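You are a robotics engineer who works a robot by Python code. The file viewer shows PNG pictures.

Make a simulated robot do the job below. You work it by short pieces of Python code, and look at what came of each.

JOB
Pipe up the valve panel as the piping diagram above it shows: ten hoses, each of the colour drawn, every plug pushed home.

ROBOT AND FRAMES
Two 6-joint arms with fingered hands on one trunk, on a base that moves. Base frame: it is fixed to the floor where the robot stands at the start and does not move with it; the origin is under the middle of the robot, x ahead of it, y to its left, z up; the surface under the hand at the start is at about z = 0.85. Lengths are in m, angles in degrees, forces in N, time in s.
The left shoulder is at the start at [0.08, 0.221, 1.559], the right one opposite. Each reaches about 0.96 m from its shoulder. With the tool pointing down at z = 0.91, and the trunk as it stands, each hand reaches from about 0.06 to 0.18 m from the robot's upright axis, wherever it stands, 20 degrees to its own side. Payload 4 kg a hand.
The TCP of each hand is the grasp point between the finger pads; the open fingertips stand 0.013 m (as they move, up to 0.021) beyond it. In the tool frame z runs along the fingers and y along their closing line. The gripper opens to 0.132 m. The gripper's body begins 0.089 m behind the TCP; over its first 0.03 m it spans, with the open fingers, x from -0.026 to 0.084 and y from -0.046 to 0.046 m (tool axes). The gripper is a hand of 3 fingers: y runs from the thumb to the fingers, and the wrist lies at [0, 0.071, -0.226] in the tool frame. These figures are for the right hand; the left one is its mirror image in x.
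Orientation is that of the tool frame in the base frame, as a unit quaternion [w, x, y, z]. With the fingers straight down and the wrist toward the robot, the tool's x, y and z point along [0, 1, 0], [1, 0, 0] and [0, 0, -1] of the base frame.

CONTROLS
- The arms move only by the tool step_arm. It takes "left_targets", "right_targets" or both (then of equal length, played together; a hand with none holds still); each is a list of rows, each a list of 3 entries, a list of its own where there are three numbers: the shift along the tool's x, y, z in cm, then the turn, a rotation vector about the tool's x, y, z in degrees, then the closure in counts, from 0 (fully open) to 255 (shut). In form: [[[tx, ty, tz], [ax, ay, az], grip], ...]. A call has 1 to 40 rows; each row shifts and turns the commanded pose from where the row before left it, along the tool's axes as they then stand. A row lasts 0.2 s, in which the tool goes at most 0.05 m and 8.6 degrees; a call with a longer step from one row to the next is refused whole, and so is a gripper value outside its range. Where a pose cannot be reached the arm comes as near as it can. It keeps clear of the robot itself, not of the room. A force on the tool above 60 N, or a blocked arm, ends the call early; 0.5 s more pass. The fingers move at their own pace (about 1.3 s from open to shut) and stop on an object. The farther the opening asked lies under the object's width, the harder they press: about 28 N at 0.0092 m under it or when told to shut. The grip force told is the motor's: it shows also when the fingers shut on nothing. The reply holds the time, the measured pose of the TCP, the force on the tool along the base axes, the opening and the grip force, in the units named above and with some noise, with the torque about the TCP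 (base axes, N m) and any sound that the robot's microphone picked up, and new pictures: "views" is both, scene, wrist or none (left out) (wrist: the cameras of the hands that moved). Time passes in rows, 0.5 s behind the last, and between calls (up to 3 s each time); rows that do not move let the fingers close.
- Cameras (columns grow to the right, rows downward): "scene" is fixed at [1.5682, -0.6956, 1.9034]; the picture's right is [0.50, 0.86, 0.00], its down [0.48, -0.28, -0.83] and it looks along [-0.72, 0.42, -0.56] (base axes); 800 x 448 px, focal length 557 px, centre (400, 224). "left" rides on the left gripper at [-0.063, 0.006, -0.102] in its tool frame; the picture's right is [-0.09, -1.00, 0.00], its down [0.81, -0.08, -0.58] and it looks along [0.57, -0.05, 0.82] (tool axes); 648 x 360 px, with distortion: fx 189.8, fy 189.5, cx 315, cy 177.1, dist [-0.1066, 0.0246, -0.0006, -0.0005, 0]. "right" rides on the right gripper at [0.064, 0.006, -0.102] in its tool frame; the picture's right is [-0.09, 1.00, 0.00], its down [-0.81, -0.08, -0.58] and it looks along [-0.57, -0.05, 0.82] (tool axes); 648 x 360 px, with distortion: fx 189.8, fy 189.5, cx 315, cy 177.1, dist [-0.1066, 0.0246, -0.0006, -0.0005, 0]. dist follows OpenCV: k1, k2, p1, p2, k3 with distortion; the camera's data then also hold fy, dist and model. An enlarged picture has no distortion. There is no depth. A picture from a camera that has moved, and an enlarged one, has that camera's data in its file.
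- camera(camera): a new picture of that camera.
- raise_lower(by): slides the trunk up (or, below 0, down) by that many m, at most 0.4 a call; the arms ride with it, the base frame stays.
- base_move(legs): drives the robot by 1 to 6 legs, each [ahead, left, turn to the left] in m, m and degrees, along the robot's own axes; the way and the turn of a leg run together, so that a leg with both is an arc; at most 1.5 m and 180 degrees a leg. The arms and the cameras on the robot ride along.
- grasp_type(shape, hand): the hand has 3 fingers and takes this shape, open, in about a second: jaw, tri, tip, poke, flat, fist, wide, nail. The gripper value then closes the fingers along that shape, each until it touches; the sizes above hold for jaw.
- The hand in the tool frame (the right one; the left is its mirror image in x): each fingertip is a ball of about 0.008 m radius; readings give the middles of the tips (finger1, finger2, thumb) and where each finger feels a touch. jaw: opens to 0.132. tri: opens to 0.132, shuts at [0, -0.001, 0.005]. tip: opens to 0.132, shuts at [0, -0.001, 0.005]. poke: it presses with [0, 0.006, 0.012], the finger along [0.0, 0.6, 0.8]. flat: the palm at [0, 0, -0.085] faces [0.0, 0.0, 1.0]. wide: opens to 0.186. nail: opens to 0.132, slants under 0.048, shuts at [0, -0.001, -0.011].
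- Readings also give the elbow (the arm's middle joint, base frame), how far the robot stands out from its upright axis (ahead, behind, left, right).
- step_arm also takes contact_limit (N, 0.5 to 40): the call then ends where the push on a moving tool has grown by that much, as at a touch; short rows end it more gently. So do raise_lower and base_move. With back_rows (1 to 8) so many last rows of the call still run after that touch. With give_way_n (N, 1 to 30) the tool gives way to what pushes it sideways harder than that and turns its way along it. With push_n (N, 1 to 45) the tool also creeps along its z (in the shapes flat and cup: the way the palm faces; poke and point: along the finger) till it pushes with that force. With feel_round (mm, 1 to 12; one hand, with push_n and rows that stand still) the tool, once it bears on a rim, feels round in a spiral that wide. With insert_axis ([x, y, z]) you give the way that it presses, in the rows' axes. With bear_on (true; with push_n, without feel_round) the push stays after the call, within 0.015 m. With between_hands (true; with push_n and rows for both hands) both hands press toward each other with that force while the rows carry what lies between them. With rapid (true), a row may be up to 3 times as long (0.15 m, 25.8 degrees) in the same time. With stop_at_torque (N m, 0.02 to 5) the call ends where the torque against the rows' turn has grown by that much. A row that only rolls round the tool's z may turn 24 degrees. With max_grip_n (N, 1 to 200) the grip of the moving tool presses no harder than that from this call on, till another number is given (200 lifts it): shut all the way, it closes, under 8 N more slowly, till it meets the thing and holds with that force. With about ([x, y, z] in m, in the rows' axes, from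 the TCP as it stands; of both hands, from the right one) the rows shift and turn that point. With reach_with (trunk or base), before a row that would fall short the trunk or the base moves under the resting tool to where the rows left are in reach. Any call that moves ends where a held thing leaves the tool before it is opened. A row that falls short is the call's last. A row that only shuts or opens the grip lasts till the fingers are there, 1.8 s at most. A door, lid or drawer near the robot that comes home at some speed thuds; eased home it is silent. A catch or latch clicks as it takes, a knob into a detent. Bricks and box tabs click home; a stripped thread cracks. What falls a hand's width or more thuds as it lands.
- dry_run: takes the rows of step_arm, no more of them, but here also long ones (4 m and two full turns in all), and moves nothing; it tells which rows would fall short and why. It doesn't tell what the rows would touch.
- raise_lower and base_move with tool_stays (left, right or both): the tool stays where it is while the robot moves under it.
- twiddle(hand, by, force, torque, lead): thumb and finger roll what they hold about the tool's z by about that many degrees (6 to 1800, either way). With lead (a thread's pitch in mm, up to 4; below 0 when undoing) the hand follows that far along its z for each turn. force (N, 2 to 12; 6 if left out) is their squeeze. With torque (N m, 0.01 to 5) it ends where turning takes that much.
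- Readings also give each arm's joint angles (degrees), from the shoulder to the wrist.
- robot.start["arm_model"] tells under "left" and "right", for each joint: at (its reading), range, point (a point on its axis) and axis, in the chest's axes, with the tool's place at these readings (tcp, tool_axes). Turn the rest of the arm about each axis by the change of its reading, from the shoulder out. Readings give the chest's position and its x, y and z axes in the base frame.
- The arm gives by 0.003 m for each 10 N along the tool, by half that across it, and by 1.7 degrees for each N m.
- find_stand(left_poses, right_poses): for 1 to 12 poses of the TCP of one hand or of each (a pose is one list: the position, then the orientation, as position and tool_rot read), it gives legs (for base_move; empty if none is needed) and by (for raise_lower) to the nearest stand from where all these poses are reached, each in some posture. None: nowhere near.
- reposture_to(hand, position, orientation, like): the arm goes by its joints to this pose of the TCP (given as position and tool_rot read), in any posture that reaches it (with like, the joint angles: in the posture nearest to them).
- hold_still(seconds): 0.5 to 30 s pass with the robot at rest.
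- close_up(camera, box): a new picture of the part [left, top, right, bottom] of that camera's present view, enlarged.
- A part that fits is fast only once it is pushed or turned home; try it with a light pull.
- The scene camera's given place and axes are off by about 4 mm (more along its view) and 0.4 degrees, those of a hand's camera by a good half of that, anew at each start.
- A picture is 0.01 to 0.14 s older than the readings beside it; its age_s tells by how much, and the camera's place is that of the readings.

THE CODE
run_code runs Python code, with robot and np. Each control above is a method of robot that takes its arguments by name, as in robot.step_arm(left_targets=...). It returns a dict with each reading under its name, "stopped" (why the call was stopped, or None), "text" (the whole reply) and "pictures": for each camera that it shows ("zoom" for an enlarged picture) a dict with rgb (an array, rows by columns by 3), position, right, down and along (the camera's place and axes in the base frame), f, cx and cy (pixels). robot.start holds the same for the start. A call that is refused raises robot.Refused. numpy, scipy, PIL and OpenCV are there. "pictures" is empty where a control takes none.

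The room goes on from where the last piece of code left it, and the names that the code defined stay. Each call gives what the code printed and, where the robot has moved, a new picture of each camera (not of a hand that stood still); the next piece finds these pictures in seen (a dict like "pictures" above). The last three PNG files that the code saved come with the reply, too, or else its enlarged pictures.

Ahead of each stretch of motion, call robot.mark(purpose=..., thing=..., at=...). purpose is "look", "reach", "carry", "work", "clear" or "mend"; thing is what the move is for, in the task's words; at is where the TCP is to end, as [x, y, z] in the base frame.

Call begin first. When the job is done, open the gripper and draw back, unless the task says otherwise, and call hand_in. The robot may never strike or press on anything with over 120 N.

Request:
begin()

```text
The code runs in /workdir/runs/start0.
clock: 0.0
left_position: [0.601, 0.2204, 0.9422]
left_tool_rot: [-0.001, 0.707, 0.707, 0.0]
left_contact_force: [-0.5, -0.1, -0.2]
left_moment: [-0.01, -0.03, -0.02]
left_finger_gap: 0.132
left_grasp_force: 0.0
left_shape: jaw
left_fingertips: [[-0.0117, 0.0736, 0.0048], [0.0124, 0.0739, 0.0054], [0.0001, -0.075, 0.0039]]
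left_joint angles: [0.0, 38.8, 0.0, 37.2, 0.0, -115.9, 0.0]
left_elbow: [0.3434, 0.2203, 1.2908]
right_position: [0.5998, -0.2209, 0.9423]
right_tool_rot: [-0.001, 0.707, 0.707, -0.001]
right_contact_force: [-0.1, 0.7, -0.2]
right_moment: [-0.02, -0.03, -0.02]
right_finger_gap: 0.1319
right_grasp_force: 0.1
right_shape: jaw
right_fingertips: [[0.0122, 0.0735, 0.005], [-0.0112, 0.0736, 0.0055], [-0.0004, -0.075, 0.0037]]
right_joint angles: [0.0, 38.7, 0.0, 37.3, 0.0, -115.9, 0.0]
right_elbow: [0.343, -0.2232, 1.288]
trunk travel left (down, up): [-0.811, 0.029]
robot x, y, heading: [0.0007, -0.0002, -0.2]
stands out: [0.726, 0.29, 0.293, 0.293]
chest position: [0.0064, -0.0003, 1.5586]
chest axes: [[1.0, 0.0, -0.0036], [0.0, 1.0, 0.0], [0.0036, 0.0, 1.0]]
at 0 s; pictures: scene, right, left
```

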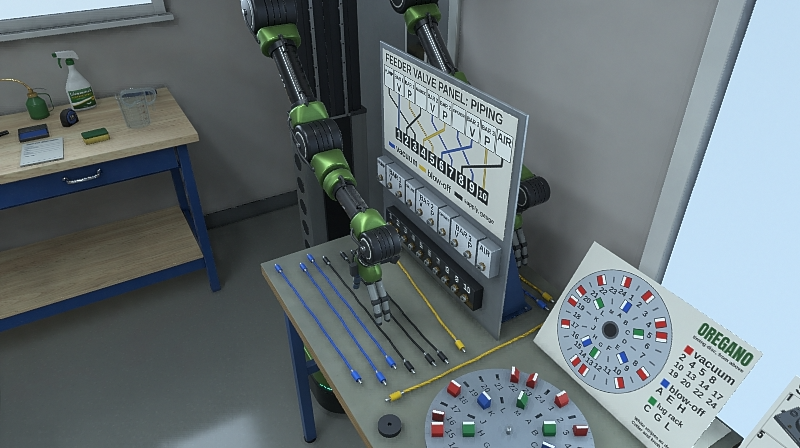

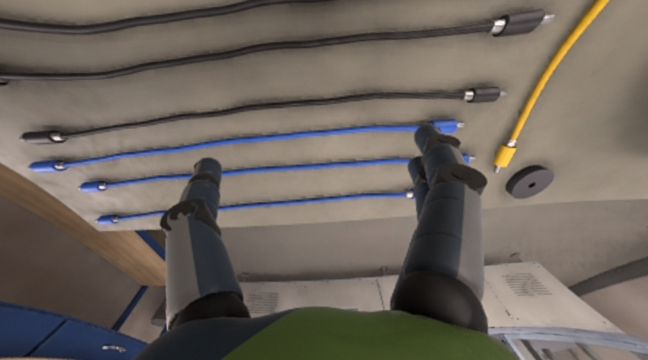

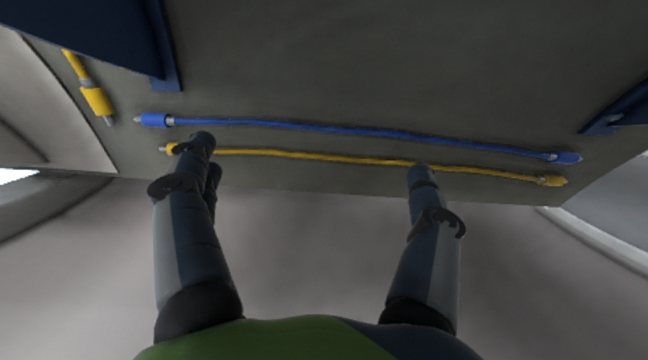

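```python
from PIL import Image
import numpy as np, json
print(robot.start.keys())
print({k:v for k,v in robot.start.items() if k not in('pictures','text')})
for k,p in robot.start['pictures'].items(): print(k,{a:b for a,b in p.items() if a!='rgb'})
r=robot.close_up(camera='scene',box=[370,30,540,240]); Image.fromarray(r['pictures']['zoom']['rgb']).save('a.png'); print(r['text']); print({a:b for a,b in r['pictures']['zoom'].items() if a!='rgb'}, r['pictures']['zoom']['rgb'].shape)
r=robot.close_up(camera='scene',box=[370,140,540,340]); Image.fromarray(r['pictures']['zoom']['rgb']).save('b.png')
r=robot.close_up(camera='scene',box=[250,220,570,420]); Image.fromarray(r['pictures']['zoom']['rgb']).save('c.png')
```

```text
dict_keys(['stopped', 'text', 'clock', 'left_position', 'left_tool_rot', 'left_contact_force', 'left_moment', 'left_finger_gap', 'left_grasp_force', 'left_shape', 'left_fingertips', 'left_joint angles', 'left_elbow', 'right_position', 'right_tool_rot', 'right_contact_force', 'right_moment', 'right_finger_gap', 'right_grasp_force', 'right_shape', 'right_fingertips', 'right_joint angles', 'right_elbow', 'trunk travel left (down, up)', 'robot x, y, heading', 'stands out', 'chest position', 'chest axes', 'pictures', 'arm_model'])
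{'stopped': None, 'clock': 0.0, 'left_position': [0.601, 0.2204, 0.9422], 'left_tool_rot': [-0.001, 0.707, 0.707, 0.0], 'left_contact_force': [-0.5, -0.1, -0.2], 'left_moment': [-0.01, -0.03, -0.02], 'left_finger_gap': 0.132, 'left_grasp_force': 0.0, 'left_shape': 'jaw', 'left_fingertips': [[-0.0117, 0.0736, 0.0048], [0.0124, 0.0739, 0.0054], [0.0001, -0.075, 0.0039]], 'left_joint angles': [0.0, 38.8, 0.0, 37.2, 0.0, -115.9, 0.0], 'left_elbow': [0.3434, 0.2203, 1.2908], 'right_position': [0.5998, -0.2209, 0.9423], 'right_tool_rot': [-0.001, 0.707, 0.707, -0.001], 'right_contact_force': [-0.1, 0.7, -0.2], 'right_moment': [-0.02, -0.03, -0.02], 'right_finger_gap': 0.1319, 'right_grasp_force': 0.1, 'right_shape': 'jaw', 'right_fingertips': [[0.0122, 0.0735, 0.005], [-0.0112, 0.0736, 0.0055], [-0.0004, -0.075, 0.0037]], 'right_joint angles': [0.0, 38.7, 0.0, 37.3, 0.0, -115.9, 0.0], 'right_elbow': [0.343, -0.2232, 1.288], 'trunk travel left (down, up)': [-0.811, 0.029], 'robot x, y, heading': [0.0007, -0.0002, -0.2], 'stands out': [0.726, 0.29, 0.293, 0.293], 'chest position': [0.0064, -0.0003, 1.5586], 'chest axes': [[1.0, 0.0, -0.0036], [0.0, 1.0, 0.0], [0.0036, 0.0, 1.0]], 'arm_model': {'left': {'at': [0.0, 38.76, 0.0, 37.24, 0.0, -115.86, 0.0], 'range': [[-107.0, 107.0], [-66.0, 124.0], [0.0, 0.0], [2.0, 147.0], [-164.0, 164.0], [-115.0, 115.0], [-172.0, 172.0]], 'point': [[0.074, 0.2208, 0.104], [0.0744, 0.2208, 0.0004], [0.1452, 0.2208, -0.0871], [0.3397, 0.2208, -0.2673], [0.437, 0.2208, -0.3302], [0.6628, 0.2208, -0.3857], [0.6182, 0.2208, -0.4396]], 'axis': [[-0.0036, 0.0, 1.0], [0.0, -1.0, 0.0], [0.0, 0.0, 0.0], [0.0, -1.0, 0.0], [-0.9711, 0.0, 0.2385], [0.0, -1.0, -0.0001], [0.6382, -0.0001, 0.7699]], 'slides': [False, False, False, False, False, False, False], 'tcp':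 [0.5935, 0.2208, -0.6117], 'tool_axes': [[0.0, 1.0, 0.0001], [1.0, 0.0, 0.006], [0.006, 0.0001, -1.0]]}, 'right': {'at': [0.0, 38.74, 0.0, 37.34, 0.0, -115.94, 0.0], 'range': [[-107.0, 107.0], [-66.0, 124.0], [0.0, 0.0], [2.0, 147.0], [-164.0, 164.0], [-115.0, 115.0], [-172.0, 172.0]], 'point': [[0.074, -0.2208, 0.104], [0.0744, -0.2208, 0.0004], [0.1451, -0.2208, -0.0871], [0.3396, -0.2208, -0.2674], [0.437, -0.2208, -0.3302], [0.6629, -0.2209, -0.3854], [0.6182, -0.2209, -0.4392]], 'axis': [[0.0036, 0.0, -1.0], [0.0, -1.0, 0.0], [0.0, 0.0, 0.0], [0.0, -1.0, 0.0], [0.9715, 0.0, -0.2371], [0.0, -1.0, 0.0001], [-0.6382, 0.0, -0.7699]], 'slides': [False, False, False, False, False, False, False], 'tcp': [0.5935, -0.2209, -0.6114], 'tool_axes': [[0.0, 1.0, -0.0001], [1.0, 0.0, 0.006], [0.006, -0.0001, -1.0]]}}}
scene {'position': array([ 1.5682, -0.6956,  1.9034]), 'right': array([0.5033, 0.8641, 0.    ]), 'down': array([ 0.48  , -0.2796, -0.8315]), 'along': array([-0.7186,  0.4185, -0.5555]), 'f': 557.4, 'cx': 400.0, 'cy': 224.0, 'age_s': 0.035}
right {'position': array([ 0.6061, -0.1577,  1.0438]), 'right': array([ 9.958e-01, -9.160e-02, -7.000e-04]), 'down': array([-0.0745, -0.8136,  0.5767]), 'along': array([-0.0534, -0.5742, -0.817 ]), 'f': 189.8, 'cx': 315.0, 'cy': 177.1, 'fy': 189.5, 'dist': array([-0.1066,  0.0246, -0.0006, -0.0005,  0.    ]), 'model': 'radial', 'age_s': 0.037}
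left {'position': array([0.606 , 0.1578, 1.0438]), 'right': array([-0.9957, -0.0923,  0.0014]), 'down': array([-0.0746,  0.8138,  0.5763]), 'along': array([-0.0544,  0.5738, -0.8173]), 'f': 189.8, 'cx': 315.0, 'cy': 177.1, 'fy': 189.5, 'dist': array([-0.1066,  0.0246, -0.0006, -0.0005,  0.    ]), 'model': 'radial', 'age_s': 0.043}
2.13 times; it has an f, cx and cy of its own
{'position': array([ 1.5682, -0.6956,  1.9034]), 'right': array([0.5033, 0.8641, 0.    ]), 'down': array([ 0.48  , -0.2796, -0.8315]), 'along': array([-0.7186,  0.4185, -0.5555]), 'f': 1189.1, 'cx': 282.7, 'cy': 413.9, 'age_s': 0.035} (448, 800, 3)
at 0 s; pictures: a.png, b.png, c.png
```

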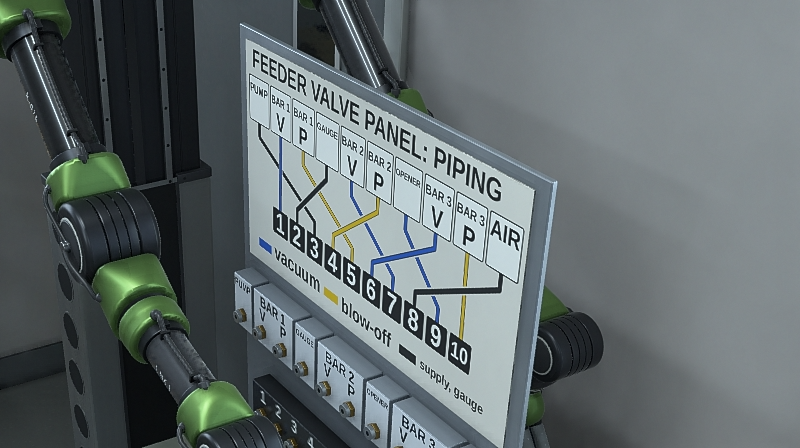

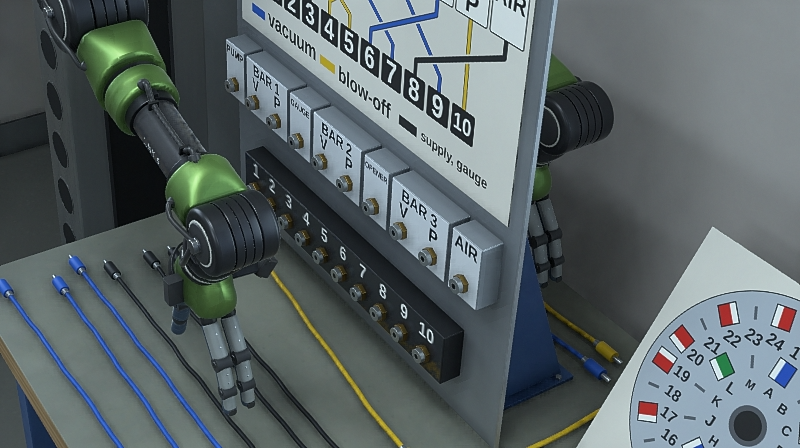

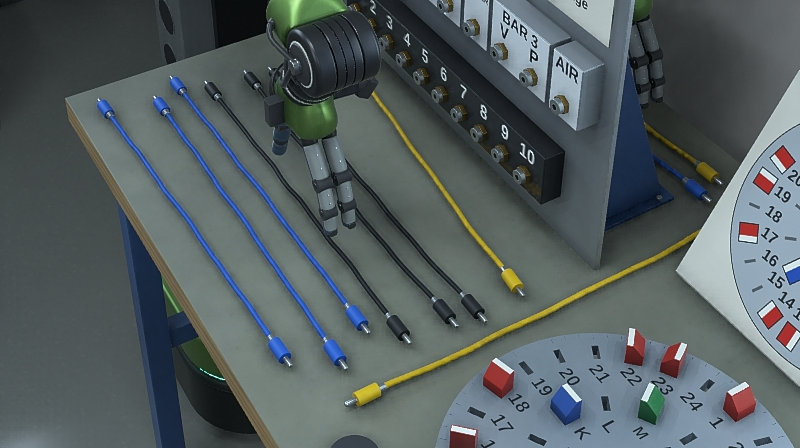

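```python
def zoom(cam,box,name):
    r=robot.close_up(camera=cam,box=box); p=r['pictures']['zoom']; Image.fromarray(p['rgb']).save(name); return p
z1=zoom('scene',[380,60,470,170],'a.png')
z2=zoom('scene',[430,100,530,210],'b.png')
z3=zoom('scene',[420,220,520,320],'c.png')
```

```text
at 0 s; pictures: a.png, b.png, c.png
```

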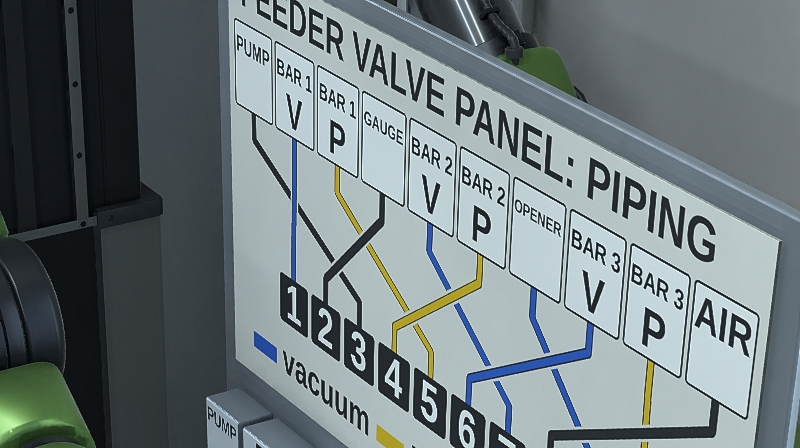

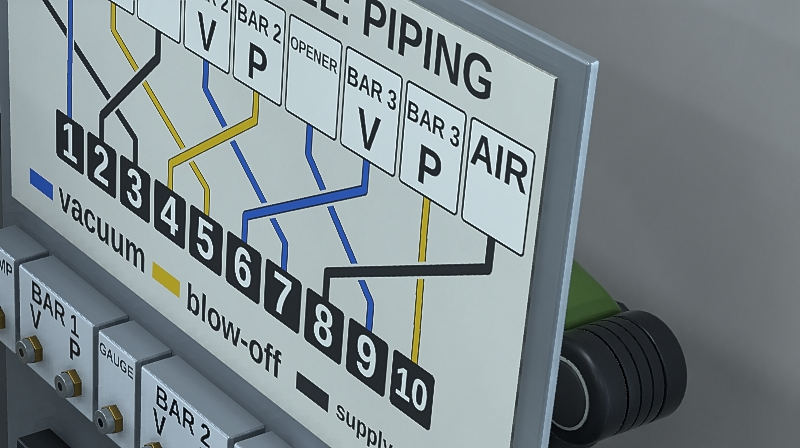

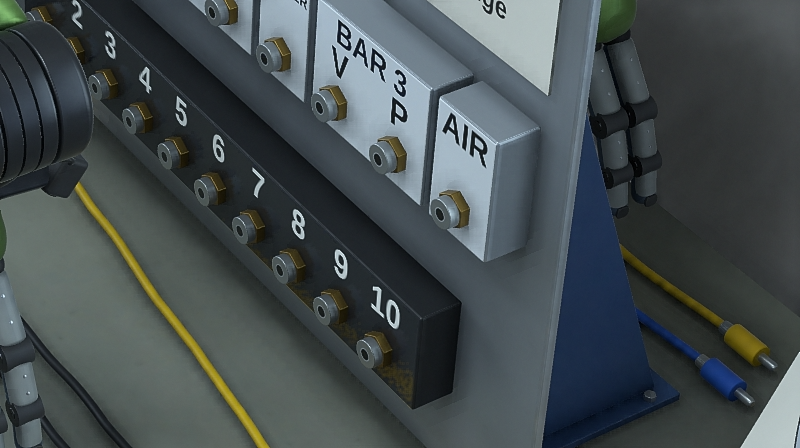

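```python
import time, cv2, os
print(os.cpu_count())
from scipy.spatial.transform import Rotation as Rot
np.set_printoptions(precision=4,suppress=True,linewidth=150)
def ray(p,u,v):
    f=p['f']; fy=p.get('fy',f)
    if p.get('dist') is not None:
        K=np.array([[f,0,p['cx']],[0,fy,p['cy']],[0,0,1.]])
        xy=cv2.undistortPointsIter(np.array([[[u,v]]],float),K,np.array(p['dist'],float),None,None,(3,100,1e-9))[0,0]
    else: xy=np.array([(u-p['cx'])/f,(v-p['cy'])/fy])
    d=xy[0]*np.array(p['right'])+xy[1]*np.array(p['down'])+np.array(p['along'])
    return np.array(p['position'],float),d/np.linalg.norm(d)
def hit(p,u,v,val,ax=2):
    o,d=ray(p,u,v); return o+d*(val-o[ax])/d[ax]
def proj(p,X):
    X=np.atleast_2d(X)-np.array(p['position']); c=np.stack([X@p['right'],X@p['down'],X@p['along']],1)
    x=c[:,0]/c[:,2]; y=c[:,1]/c[:,2]
    if p.get('dist') is not None:
        k1,k2,p1,p2,k3=p['dist']; r2=x*x+y*y; s=1+k1*r2+k2*r2*r2+k3*r2**3
        x,y=x*s+2*p1*x*y+p2*(r2+2*x*x), y*s+p1*(r2+2*y*y)+2*p2*x*y
    return np.stack([p['f']*x+p['cx'],p.get('fy',p['f'])*y+p['cy']],1).squeeze()
def tri(obs):
    A=np.zeros((3,3));b=np.zeros(3)
    rs=[ray(*o) for o in obs]
    for o,d in rs:
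        M=np.eye(3)-np.outer(d,d);A+=M;b+=M@o
    X=np.linalg.solve(A,b)
    return X,[float(np.linalg.norm(np.cross(X-o,d))) for o,d in rs]
S=robot.start['pictures']['scene']
for n,(u,v) in dict(corner=(262,262),edge=(380,447),panelfoot_far=(499,340),b1a=(277,268),b1b=(356,378),b2a=(303,267),b2b=(381,378),b3a=(311,258),b3b=(391,362),k1a=(326,259),k1b=(409,366),k2b=(429,358),k3b=(442,356),y1b=(460,345),y2a=(394,396),b4b=(541,304),y3b=(547,296),disc=(389,424),wheel=(510,430),wheeledge=(428,420),card=(534,342)).items():
    print(n,hit(S,u,v,0.855))
z4=zoom('scene',[330,320,480,410],'a.png')
z5=zoom('scene',[260,235,410,320],'b.png')
z6=zoom('scene',[480,250,600,360],'c.png')
```

```text
2
corner [ 0.1802 -0.3779  0.855 ]
edge [ 0.9253 -0.3702  0.855 ]
panelfoot_far [0.8065 0.0438 0.855 ]
b1a [ 0.2318 -0.3483  0.855 ]
b1b [ 0.7328 -0.331   0.855 ]
b2a [ 0.2668 -0.2784  0.855 ]
b2b [ 0.7629 -0.2793  0.855 ]
b3a [ 0.2371 -0.2399  0.855 ]
b3b [ 0.7311 -0.2339  0.855 ]
k1a [ 0.2652 -0.2018  0.855 ]
k1b [ 0.7646 -0.2021  0.855 ]
k2b [ 0.7674 -0.1457  0.855 ]
k3b [ 0.7781 -0.114   0.855 ]
y1b [ 0.7702 -0.0534  0.855 ]
y2a [ 0.8247 -0.2787  0.855 ]
b4b [0.7566 0.2318 0.855 ]
y3b [0.7397 0.2696 0.855 ]
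disc [ 0.8851 -0.3259  0.855 ]
wheel [ 1.0313 -0.1054  0.855 ]
wheeledge [ 0.9196 -0.246   0.855 ]
card [0.8574 0.1171 0.855 ]
at 0 s; pictures: a.png, b.png, c.png
```

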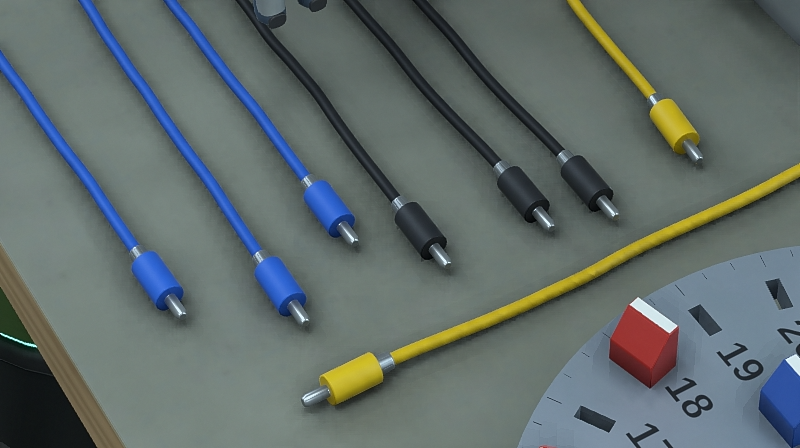

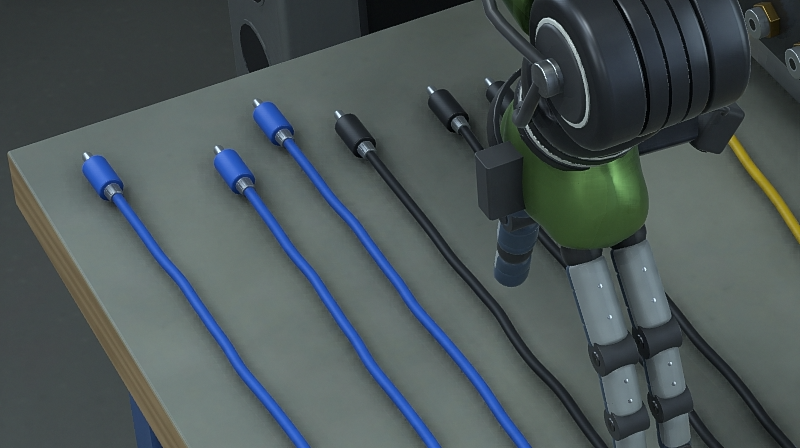

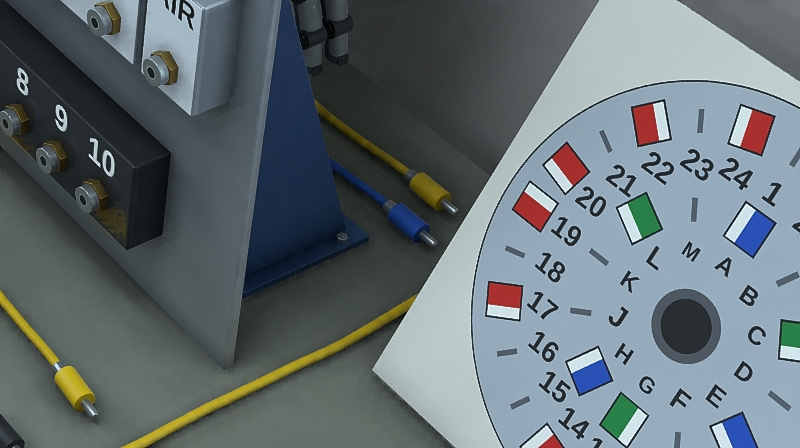

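```python
zr1=zoom('right',[420,0,580,120],'a.png')
zr2=zoom('right',[0,100,180,240],'b.png')
zl1=zoom('left',[50,40,230,180],'c.png')
for z in (zr1,zr2,zl1): print({a:b for a,b in z.items() if a!='rgb'}, z['rgb'].shape)
```

```text
{'position': array([ 0.6061, -0.1577,  1.0438]), 'right': array([ 0.9958, -0.0916, -0.0007]), 'down': array([-0.0745, -0.8136,  0.5767]), 'along': array([-0.0534, -0.5742, -0.817 ]), 'f': 485.4, 'cx': -198.5, 'cy': 511.8, 'age_s': 0.037} (359, 648, 3)
{'position': array([ 0.6061, -0.1577,  1.0438]), 'right': array([ 0.9958, -0.0916, -0.0007]), 'down': array([-0.0745, -0.8136,  0.5767]), 'along': array([-0.0534, -0.5742, -0.817 ]), 'f': 431.3, 'cx': 875.7, 'cy': 197.3, 'age_s': 0.037} (359, 648, 3)
{'position': array([0.606 , 0.1578, 1.0438]), 'right': array([-0.9957, -0.0923,  0.0014]), 'down': array([-0.0746,  0.8138,  0.5763]), 'along': array([-0.0544,  0.5738, -0.8173]), 'f': 433.0, 'cx': 763.1, 'cy': 350.8, 'age_s': 0.043} (359, 648, 3)
at 0 s; pictures: a.png, b.png, c.png
```

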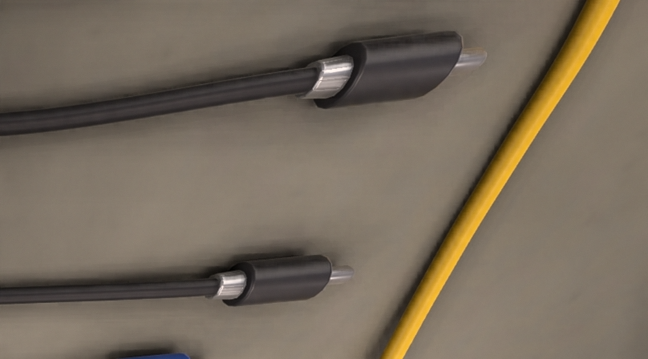

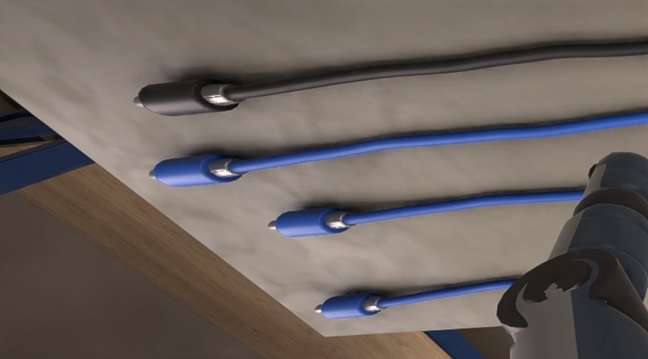

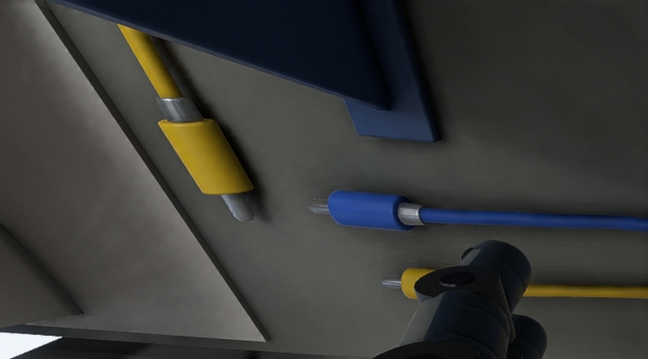

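```python
for n,o in dict(k2b=[(z4,551,229),(zr1,486,56)],k1b=[(z4,449,266),(zr1,353,272)],k1a=[(z5,337,111),(zr2,134,102)],b3a=[(z5,256,100),(zr2,150,174)],b2a=[(z5,217,146),(zr2,268,226)],b1a=[(z5,85,153),(zr2,315,311)],b4b=[(z6,436,244),(zl1,310,206)],y3b=[(z6,457,212),(zl1,383,283)],corner=[(z5,8,152),(zr2,323,336)]).items():
    print(n,*tri(o), hit(*o[0],0.859),hit(*o[1],0.859))
# plug dims
for n,p in dict(tip=(449,266),front=(434,247),rear=(408,212),ferr=(394,198),s1=(409,237),s2=(434,219)).items(): print(n,hit(z4,*p,0.859))
for n,p in dict(tip=(303,403),front=(326,390),rear=(375,366),ferr=(393,358)).items(): print(n,hit(z4,*p,0.859))
z7=zoom('scene',[335,260,415,330],'a.png')
z8=zoom('scene',[370,150,450,250],'b.png')
z9=zoom('scene',[410,190,510,290],'c.png')
```

```text
k2b [ 0.7998 -0.1489  0.8587] [0.0005882434837081542, 0.0005882434837081798] [ 0.8    -0.1484  0.859 ] [ 0.7992 -0.1495  0.859 ]
k1b [ 0.794  -0.2038  0.8582] [0.0004290927151075256, 0.00042909271510751574] [ 0.7947 -0.2038  0.859 ] [ 0.7929 -0.204   0.859 ]
k1a [ 0.2488 -0.2049  0.8537] [0.0024827950460408208, 0.0024827950460408394] [ 0.2518 -0.2055  0.859 ] [ 0.2634 -0.2041  0.859 ]
b3a [ 0.2142 -0.242   0.8537] [0.002282827760662168, 0.002282827760662051] [ 0.2177 -0.2426  0.859 ] [ 0.2297 -0.2398  0.859 ]
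b2a [ 0.2467 -0.2793  0.8552] [0.0024584497176145326, 0.0024584497176145985] [ 0.2478 -0.2792  0.859 ] [ 0.2588 -0.2763  0.859 ]
b1a [ 0.2153 -0.3479  0.8562] [0.0021033466366191184, 0.0021033466366189592] [ 0.2156 -0.3476  0.859 ] [ 0.2255 -0.344   0.859 ]
b4b [0.7896 0.2298 0.8601] [0.0003163812344045384, 0.0003163812344044529] [0.7888 0.2304 0.859 ] [0.791  0.2306 0.859 ]
y3b [0.7732 0.2637 0.8608] [0.00022981527021167378, 0.0002298152702116372] [0.7719 0.2651 0.859 ] [0.7751 0.265  0.859 ]
corner [ 0.1793 -0.3832  0.8469] [0.0018871315135915937, 0.0018871315135916681] [ 0.1923 -0.3858  0.859 ] [ 0.2095 -0.3682  0.859 ]
tip [ 0.7947 -0.2038  0.859 ]
front [ 0.7809 -0.2039  0.859 ]
rear [ 0.7553 -0.2034  0.859 ]
ferr [ 0.744  -0.2048  0.859 ]
s1 [ 0.7694 -0.2112  0.859 ]
s2 [ 0.7657 -0.1947  0.859 ]
tip [ 0.8299 -0.304   0.859 ]
front [ 0.8289 -0.2913  0.859 ]
rear [ 0.8284 -0.2648  0.859 ]
ferr [ 0.8287 -0.2553  0.859 ]
at 0 s; pictures: a.png, b.png, c.png
```

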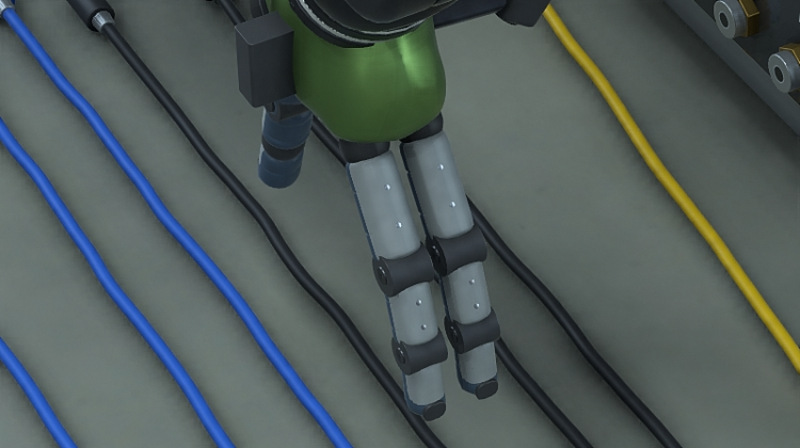

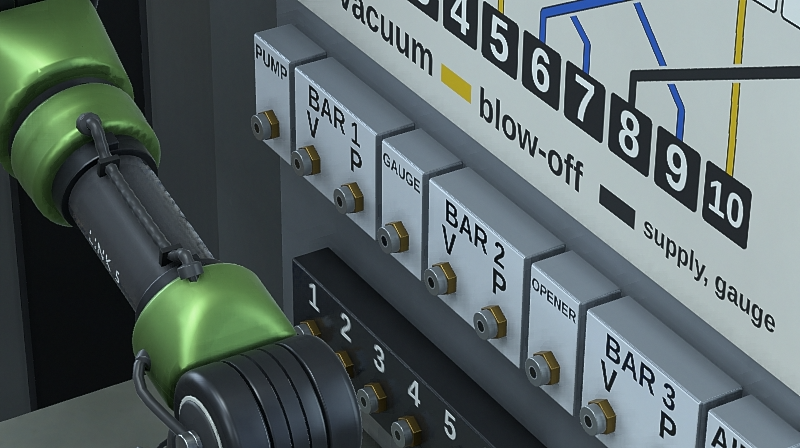

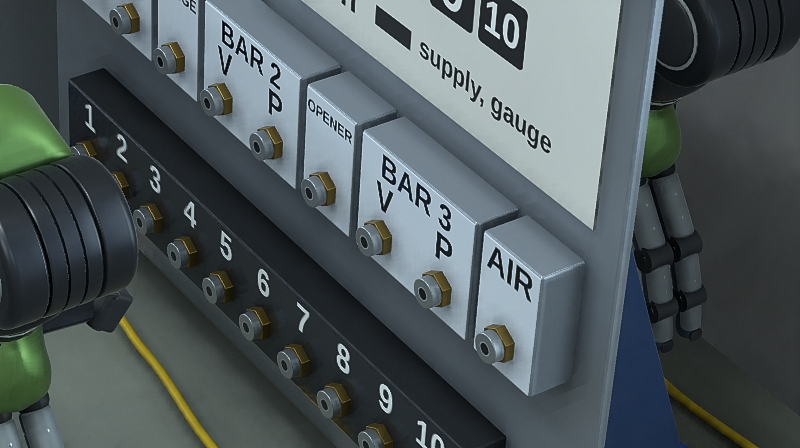

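```python
foot=hit(z6,229,369,0.85); print('foot',foot, hit(z6,234,367,0.85))
top=hit(z2,588,65,foot[1],1); print('top',top)
za=zoom('scene',[360,25,420,75],'a.png')
print(hit(S,380.5,41,top[2]))
yp=foot[1]
for n,p in dict(airTR=(z9,584,261),airBR=(z9,571,377)).items(): print(n,hit(*p,yp,1))
a=hit(z9,584,261,yp,1); print('front',hit(z9,546,281,a[2]), hit(z9,546,281,a[0],0))
a=hit(z3,460,299,yp,1); print('manif',a,hit(z3,455,390,yp,1),'front',hit(z3,418,320,a[2]), hit(z3,418,320,a[0],0))
up8=[(257,127),(298,162),(340,200),(385,239),(433,281),(482,324),(535,371),(589,421)]
up9=[(117,21),(162,60),(209,101),(258,146),(311,192),(366,241),(424,292),(484,349)]
lo3=[(97,86),(131,119),(166,155),(203,191),(241,229),(282,268),(324,310),(367,353)]
for yy in(-0.005,):
  for p in up8: print(hit(z8,*p,yy,1))
  print()
  for p in up9: print(hit(z9,*p,yy,1))
  print()
  for p in lo3: print(hit(z3,*p,yy,1))
# fingertip check
Rr=Rot.from_quat(np.roll(robot.start['right_tool_rot'],-1)).as_matrix()
for t in robot.start['right_fingertips']: print(proj(z7,np.array(robot.start['right_position'])+Rr@t))
```

```text
foot [0.8033 0.0437 0.85  ] [0.8035 0.0476 0.85  ]
top [0.7963 0.0437 1.4672]
[0.188  0.0457 1.4672]
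airTR [0.7719 0.0437 1.1264]
airBR [0.773  0.0437 1.0492]
front [0.7758 0.0155 1.1264] [0.7719 0.019  1.1226]
manif [0.7244 0.0437 0.9739] [0.7286 0.0437 0.9075] front [0.7271 0.0119 0.9739] [0.7244 0.0142 0.9709]
[ 0.2499 -0.005   1.0772]
[ 0.3071 -0.005   1.0783]
[ 0.3629 -0.005   1.0777]
[ 0.4197 -0.005   1.0783]
[ 0.4772 -0.005   1.0787]
[ 0.5328 -0.005   1.0789]
[ 0.5898 -0.005   1.0789]
[ 0.6449 -0.005   1.0774]

[ 0.3642 -0.005   1.0782]
[ 0.4209 -0.005   1.0788]
[ 0.4772 -0.005   1.0792]
[ 0.5329 -0.005   1.0781]
[ 0.5898 -0.005   1.0788]
[ 0.6458 -0.005   1.0786]
[ 0.7015 -0.005   1.0788]
[ 0.7563 -0.005   1.0764]

[ 0.3964 -0.005   0.9402]
[ 0.4404 -0.005   0.9406]
[ 0.4839 -0.005   0.9395]
[ 0.5282 -0.005   0.9399]
[ 0.5719 -0.005   0.9395]
[ 0.617  -0.005   0.9406]
[ 0.6614 -0.005   0.9402]
[ 0.7049 -0.005   0.9398]
[483.4806 382.6512]
[430.5823 405.1163]
[282.8532 174.8528]
at 0 s; pictures: a.png
```

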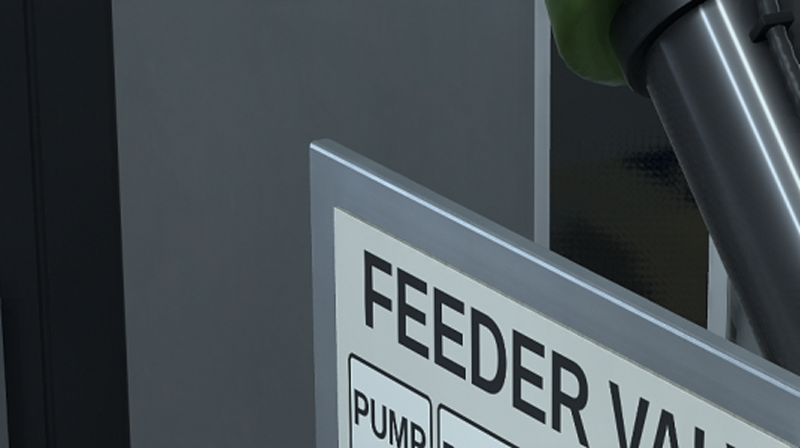

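```python
R0=robot.start['pictures']['right']; L0=robot.start['pictures']['left']
for n,(u,v) in dict(benchleg=(216,291),base1=(210,228),base2=(295,203),leg=(310,441),floorBL=(0,447),floorL=(0,340),robotbase=(330,410)).items(): print(n,hit(S,u,v,0))
print('bench corner',hit(S,200,137,0.88),hit(S,0,172,0.88))
for n,(u,v) in dict(cab1=(300,279),cab2=(450,268),cab3=(540,264),bench=(165,290)).items(): print(n,hit(R0,u,v,0))
for n,(u,v) in dict(corner=(562,206),edge=(350,192),e2=(120,173),b4a=(568,158),y3a=(552,181),brk=(180,90),brk2=(583,135),brk3=(612,133)).items(): print(n,hit(L0,u,v,0.855))
zl2=zoom('left',[500,80,648,230],'a.png')
zr3=zoom('right',[100,200,600,360],'b.png')
zl3=zoom('left',[0,150,648,360],'c.png')
```

```text
benchleg [-0.8335 -0.4062  0.    ]
base1 [-1.4378 -0.2822  0.    ]
base2 [-1.4512  0.2713  0.    ]
leg [ 0.2411 -0.3273  0.    ]
floorBL [-0.3343 -1.3674  0.    ]
floorL [-0.9919 -1.3743  0.    ]
robotbase [ 0.1477 -0.2005  0.    ]
bench corner [-0.7735 -0.33    0.88  ] [-0.8398 -1.0714  0.88  ]
cab1 [ 0.2363 -2.2992  0.    ]
cab2 [ 1.964  -2.3071  0.    ]
cab3 [ 3.1196 -2.4189  0.    ]
bench [-1.7033 -2.6119  0.    ]
corner [0.2002 0.3108 0.855 ]
edge [0.5461 0.3098 0.855 ]
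e2 [0.8504 0.3075 0.855 ]
b4a [0.2736 0.2314 0.855 ]
y3a [0.2609 0.267  0.855 ]
brk [0.7333 0.1993 0.855 ]
brk2 [0.2866 0.2021 0.855 ]
brk3 [0.2603 0.1982 0.855 ]
at 0 s; pictures: a.png, b.png, c.png
```

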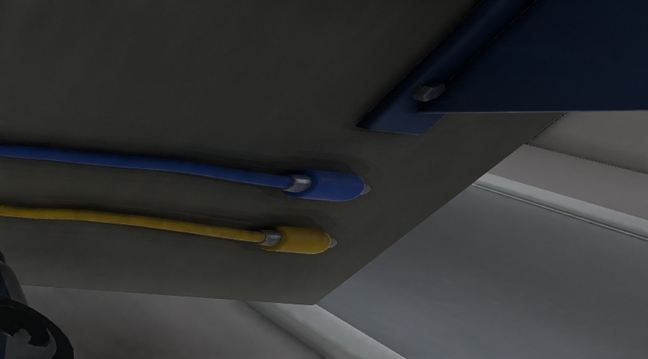

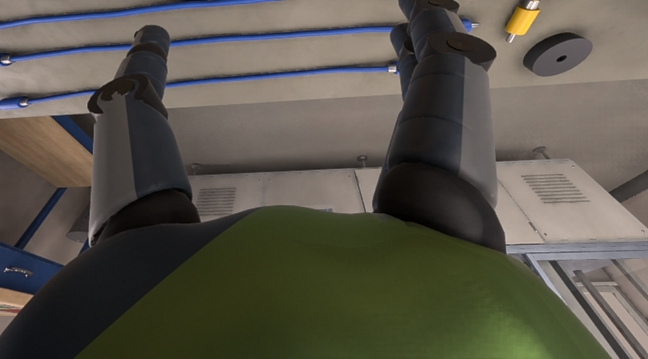

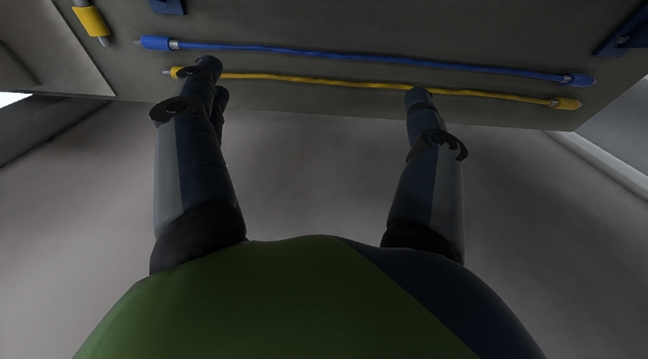

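```python
print('wall',hit(L0,600,250,0),hit(L0,560,222,0),hit(S,455,30,-1.45,0))
src='''
import numpy as np
from scipy.spatial.transform import Rotation as Rot
JI=[0,1,3,4,5,6]
def rodr(a,t):
    K=np.array([[0,-a[2],a[1]],[a[2],0,-a[0]],[-a[1],a[0],0]]); return np.eye(3)+np.sin(t)*K+(1-np.cos(t))*K@K
def Rz(d): return rodr(np.array([0,0,1.]),np.radians(d))
def Rx(d): return rodr(np.array([1.,0,0]),np.radians(d))
def Ry(d): return rodr(np.array([0,1.,0]),np.radians(d))
def q2R(q): return Rot.from_quat(np.roll(np.array(q,float),-1)).as_matrix()
def R2q(R): return np.roll(Rot.from_matrix(R).as_quat(),1)
def logR(R):
    c=(np.trace(R)-1)/2
    if c<-0.99: return Rot.from_matrix(R).as_rotvec()
    t=np.arccos(min(1,c)); v=np.array([R[2,1]-R[1,2],R[0,2]-R[2,0],R[1,0]-R[0,1]])/2
    return v if t<1e-7 else v*t/np.sin(t)
def unit(v): v=np.array(v,float); return v/np.linalg.norm(v)
class Arm:
    def __init__(s,m):
        s.q0=np.array(m['at'])[JI]; s.lim=np.array(m['range'])[JI]; s.p=np.array(m['point'])[JI]
        s.a=np.array([unit(a) for a in np.array(m['axis'])[JI]]); s.tcp=np.array(m['tcp'])
        u,_,vt=np.linalg.svd(np.array(m['tool_axes']).T); s.R=u@vt
    def fk(s,q):
        R=np.eye(3);t=np.zeros(3);P=[];A=[]
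        for i in range(6):
            P.append(R@s.p[i]+t);A.append(R@s.a[i])
            Ri=rodr(s.a[i],np.radians(q[i]-s.q0[i])); t=t+R@(s.p[i]-Ri@s.p[i]); R=R@Ri
        return R@s.tcp+t,R@s.R,np.array(P),np.array(A)
    def ik(s,p,R,q,n=40):
        q=np.array(q,float)
        for k in range(n):
            pp,RR,P,A=s.fk(q); e=np.r_[p-pp,0.25*logR(R@RR.T)]
            ne=np.linalg.norm(e)
            if ne<5e-5: return q,True
            J=np.vstack([np.cross(A,pp-P).T,0.25*A.T])
            dq=np.degrees(J.T@np.linalg.solve(J@J.T+(1e-6+0.02*ne*ne)*np.eye(6),e))
            q=q+dq*min(1,30/np.abs(dq).max())
        return q,False
    def margin(s,q): return np.minimum(q-s.lim[:,0],s.lim[:,1]-q)
def chest(st):
    x,y,h,z=st; R=Rz(h); return np.array([x,y,z])+R@np.array([0.0057,0,0]),R@Ry(0.2)
'''
open('kin.py','w').write(src); exec(src)
ARM={h:Arm(robot.start['arm_model'][h]) for h in('left','right')}
Q0={h:np.array(robot.start[h+'_joint angles'])[JI] for h in ARM}
def fkw(h,q,st):
    c,C=chest(st); p,R,P,A=ARM[h].fk(q); return C@p+c,C@R,P@C.T+c,A@C.T
def ikw(h,p,R,q,st,n=40):
    c,C=chest(st); return ARM[h].ik(C.T@(np.array(p)-c),C.T@R,q,n)
st0=(0.0007,-0.0002,-0.2,1.5586)
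for h in ARM: print(fkw(h,Q0[h],st0)[:3])
def graspR(h,d,phi,up=(0,0,1),s=1):
    d=unit(d); up=np.array(up,float); up=unit(up-d*(up@d)); ph=np.radians(phi)
    z=d*np.sin(ph)-up*np.cos(ph); cam=s*(d*np.cos(ph)+up*np.sin(ph))
    x=cam if h=='right' else -cam
    return np.stack([x,np.cross(z,x),z],1)
def allik(h,p,R,st):
    out=[]
    for j5 in(-130,-45,45,130):
      for j6 in(-70,70):
        for j7 in(-90,90):
            q,ok=ikw(h,p,R,[0,35,50,j5,j6,j7],st)
            q=(q+180)%360-180
            if ok and q[2]>0 and abs(q[0])<110 and not any(np.abs(q-o).max()<1 for o in out): out.append(q)
    return out
for st in[(0.5,-0.80,90,1.45)]:
  for n,h,p,R in [('pickR','right',(0.765,-0.2,0.86),graspR('right',(1,0,0),45)),('pickL','left',(0.265,-0.2,0.86),graspR('left',(-1,0,0),45)),
     ('upR','right',(0.70,-0.013,1.078),graspR('right',(0,1,0),45)),('loL','left',(0.70,-0.013,0.94),graspR('left',(0,1,0),45,(-0.7,0,0.7))),
     ('upR','right',(0.25,-0.013,1.078),graspR('right',(0,1,0),45)),('loL','left',(0.31,-0.013,0.94),graspR('left',(0,1,0),45,(-0.7,0,0.7)))]:
    print(n,[ (np.round(q).tolist(),round(ARM[h].margin(q).min())) for q in allik(h,p,R,st)])
```

```text
wall [-2.6183  1.5739  0.    ] [-1.8175  1.1995  0.    ] [-1.45    1.4745  0.9427]
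(array([0.5986, 0.2185, 0.9451]), array([[ 0.0035,  1.    ,  0.0018],
       [ 1.    , -0.0035,  0.0001],
       [ 0.0001,  0.0018, -1.    ]]), array([[0.0815, 0.2203, 1.6623],
       [0.0816, 0.2203, 1.5587],
       [0.3461, 0.2194, 1.2903],
       [0.4432, 0.2191, 1.2271],
       [0.6688, 0.2183, 1.1708],
       [0.624 , 0.2184, 1.1171]]))
(array([ 0.5965, -0.2232,  0.9445]), array([[ 0.0035,  1.    ,  0.0018],
       [ 1.    , -0.0035, -0.0001],
       [-0.0001,  0.0018, -1.    ]]), array([[ 0.08  , -0.2213,  1.6623],
       [ 0.08  , -0.2213,  1.5587],
       [ 0.3441, -0.2222,  1.2898],
       [ 0.4412, -0.2225,  1.2266],
       [ 0.6668, -0.2234,  1.1703],
       [ 0.6219, -0.2233,  1.1166]]))
pickR [([-14.0, 14.0, 69.0, -55.0, -57.0, -162.0], 10), ([-14.0, 14.0, 69.0, 125.0, 57.0, 18.0], 39)]
pickL [([-18.0, 16.0, 67.0, -56.0, -59.0, -159.0], 13), ([-18.0, 16.0, 67.0, 124.0, 59.0, 21.0], 40)]
upR [([5.0, 30.0, 83.0, -135.0, 76.0, -109.0], 29), ([5.0, 30.0, 83.0, 45.0, -76.0, 71.0], 39)]
loL []
upR [([-36.0, 57.0, 32.0, -159.0, 34.0, -82.0], 5), ([-36.0, 57.0, 32.0, 21.0, -34.0, 98.0], 30)]
loL [([14.0, 42.0, 20.0, 103.0, -75.0, 30.0], 18), ([14.0, 42.0, 20.0, -77.0, 75.0, -150.0], 18), ([14.0, 50.0, 4.0, -75.0, 77.0, -159.0], 2), ([14.0, 50.0, 4.0, 105.0, -77.0, 21.0], 2)]
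at 0 s; pictures: none, as the robot has not moved
```

```python
robot.mark(purpose='reach',thing='yellow hose behind the panel',at=[0.745,0.265,0.86])
r=robot.grasp_type(shape='tip',hand='left'); print(r['text'])
```

```text
clock: 0.9
left_position: [0.6007, 0.2206, 0.9419]
left_tool_rot: [-0.001, 0.707, 0.707, 0.0]
left_contact_force: [0.7, -0.3, -0.4]
left_moment: [0.02, 0.01, -0.02]
left_finger_gap: 0.132
left_grasp_force: 0.1
left_shape: tip
left_fingertips: [[-0.0117, 0.0736, 0.0048], [0.0124, 0.0739, 0.0054], [0.0001, -0.075, 0.0039]]
left_joint angles: [0.0, 38.8, 0.0, 37.1, 0.0, -115.8, 0.0]
left_elbow: [0.3454, 0.2215, 1.2886]
right_position: [0.5995, -0.2207, 0.9419]
right_tool_rot: [-0.001, 0.707, 0.707, -0.001]
right_contact_force: [-0.1, -0.2, -0.4]
right_moment: [0.02, -0.02, -0.01]
right_finger_gap: 0.1319
right_grasp_force: 0.1
right_shape: jaw
right_fingertips: [[0.0122, 0.0735, 0.005], [-0.0112, 0.0736, 0.0055], [-0.0004, -0.075, 0.0037]]
right_joint angles: [0.0, 38.8, 0.0, 37.2, 0.0, -115.9, 0.0]
right_elbow: [0.343, -0.2232, 1.288]
trunk travel left (down, up): [-0.811, 0.029]
robot x, y, heading: [0.0007, -0.0002, -0.2]
stands out: [0.726, 0.29, 0.293, 0.293]
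chest position: [0.0064, -0.0003, 1.5586]
chest axes: [[1.0, 0.0, -0.0036], [0.0, 1.0, 0.0], [0.0036, 0.0, 1.0]]
at 1 s; pictures: scene
```

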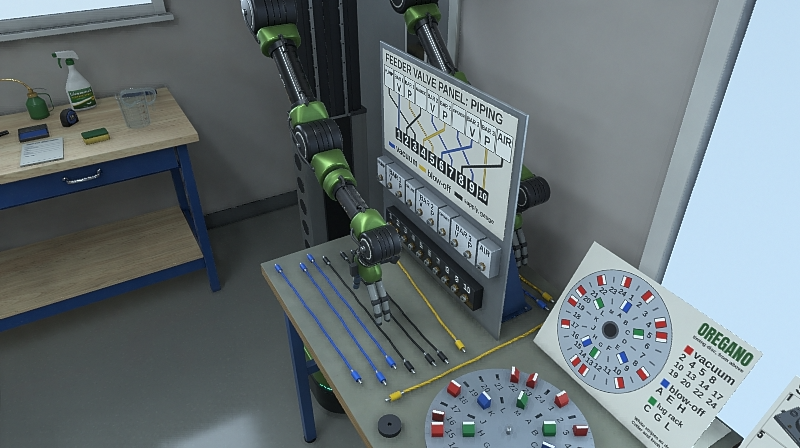

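```python
r=robot.step_arm(left_targets=[[[0,0,0],[0,0,0],195]],views='wrist'); print('\n'.join(l for l in r['text'].split('\n') if l.startswith('left')))
```

```text
left_position: [0.6007, 0.2206, 0.9419]
left_tool_rot: [-0.001, 0.707, 0.707, 0.0]
left_contact_force: [0.9, 0.1, -0.2]
left_mean force: [0.1, 0.11, 0.11]
left_moment: [0.0, 0.01, -0.01]
left_finger_gap: 0.0317
left_grasp_force: 0.0
left_shape: tip
left_fingertips: [[-0.0119, 0.0238, 0.0052], [0.0114, 0.0242, 0.0049], [-0.0001, -0.0248, 0.0034]]
left_joint angles: [0.0, 38.8, 0.0, 37.1, 0.0, -115.8, 0.0]
left_elbow: [0.3454, 0.2215, 1.2886]
left joints allow a turn about the tool's z of: [170.0, -170.0]
at 3 s; pictures: scene, left
```

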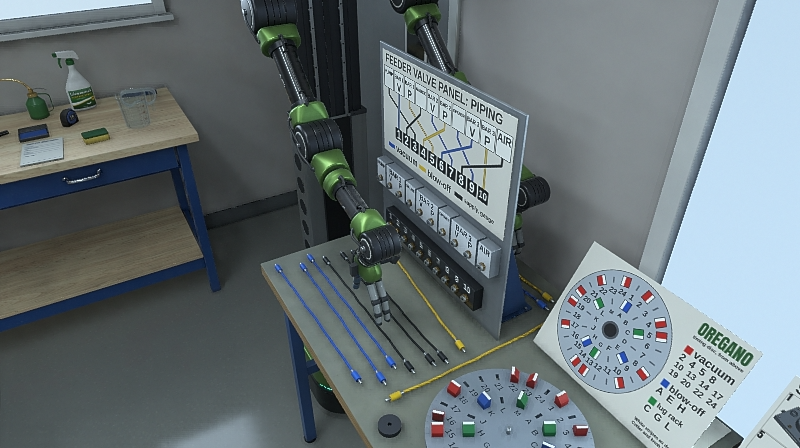

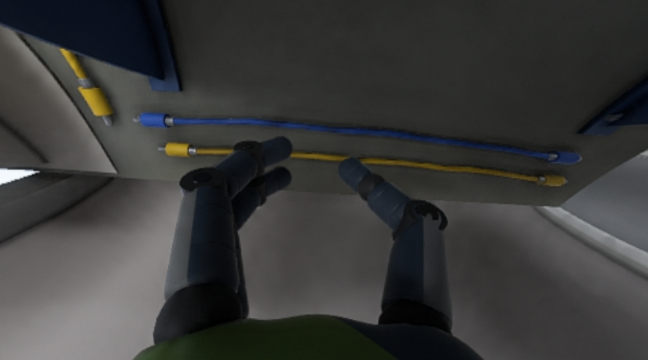

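```python
st0=(0.0007,-0.0002,0.0,1.5586)
p,R,P,A=fkw('right',Q0['right'],st0); print(p,P)
pr=np.array(r['right_position']); Rr=q2R(r['right_tool_rot']); off=pr-p
z=zoom('scene',[300,190,460,330],'a.png'); im=np.ascontiguousarray(z['rgb']).copy()
def drawpts(im,z,X,c=(255,0,0),rad=1):
    for u,v in np.atleast_2d(proj(z,np.array(X))):
        if np.isfinite(u) and abs(u)<5000 and abs(v)<5000: cv2.circle(im,(int(round(u*16)),int(round(v*16))),int(rad*16),c,-1,cv2.LINE_AA,4)
def circ(c,a,r,n=60):
    a=unit(a);u=unit(np.cross(a,[0.3,0.5,0.81]));v=np.cross(a,u);t=np.linspace(0,2*np.pi,n);return np.array(c)+r*(np.outer(np.cos(t),u)+np.outer(np.sin(t),v))
W=P[4]+off
for s_ in(-0.05,0.05): drawpts(im,z,circ(W+A[4]*s_,A[4],0.045))
drawpts(im,z,circ(P[5]+off,A[5],0.04),(255,255,0))
drawpts(im,z,[pr+Rr@np.array([0.064,0.006,-0.102])],(0,255,255),3)
drawpts(im,z,[pr+Rr@np.array([x,y,zz]) for x in(-0.028,0.028) for y in np.linspace(-0.046,0.046,12) for zz in(-0.089,)],(255,0,255))
Image.fromarray(cv2.resize(im,None,fx=1.5,fy=1.5,interpolation=cv2.INTER_CUBIC)).save('a.png')
z=zoom('scene',[230,0,420,250],'b.png'); im=np.ascontiguousarray(z['rgb']).copy()
drawpts(im,z,P+off,(255,0,0),3)
for s_ in(-0.06,0.06): drawpts(im,z,circ(P[2]+off+A[2]*s_,A[2],0.055))
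Image.fromarray(cv2.resize(im,None,fx=1.5,fy=1.5,interpolation=cv2.INTER_CUBIC)).save('b.png')
zl4=zoom('left',[150,110,480,330],'c.png')
```

```text
[ 0.5973 -0.2211  0.9445] [[ 0.0808 -0.221   1.6623]
 [ 0.0808 -0.221   1.5587]
 [ 0.3449 -0.221   1.2898]
 [ 0.442  -0.221   1.2266]
 [ 0.6676 -0.2211  1.1703]
 [ 0.6227 -0.2211  1.1166]]
at 3 s; pictures: a.png, b.png, c.png
```

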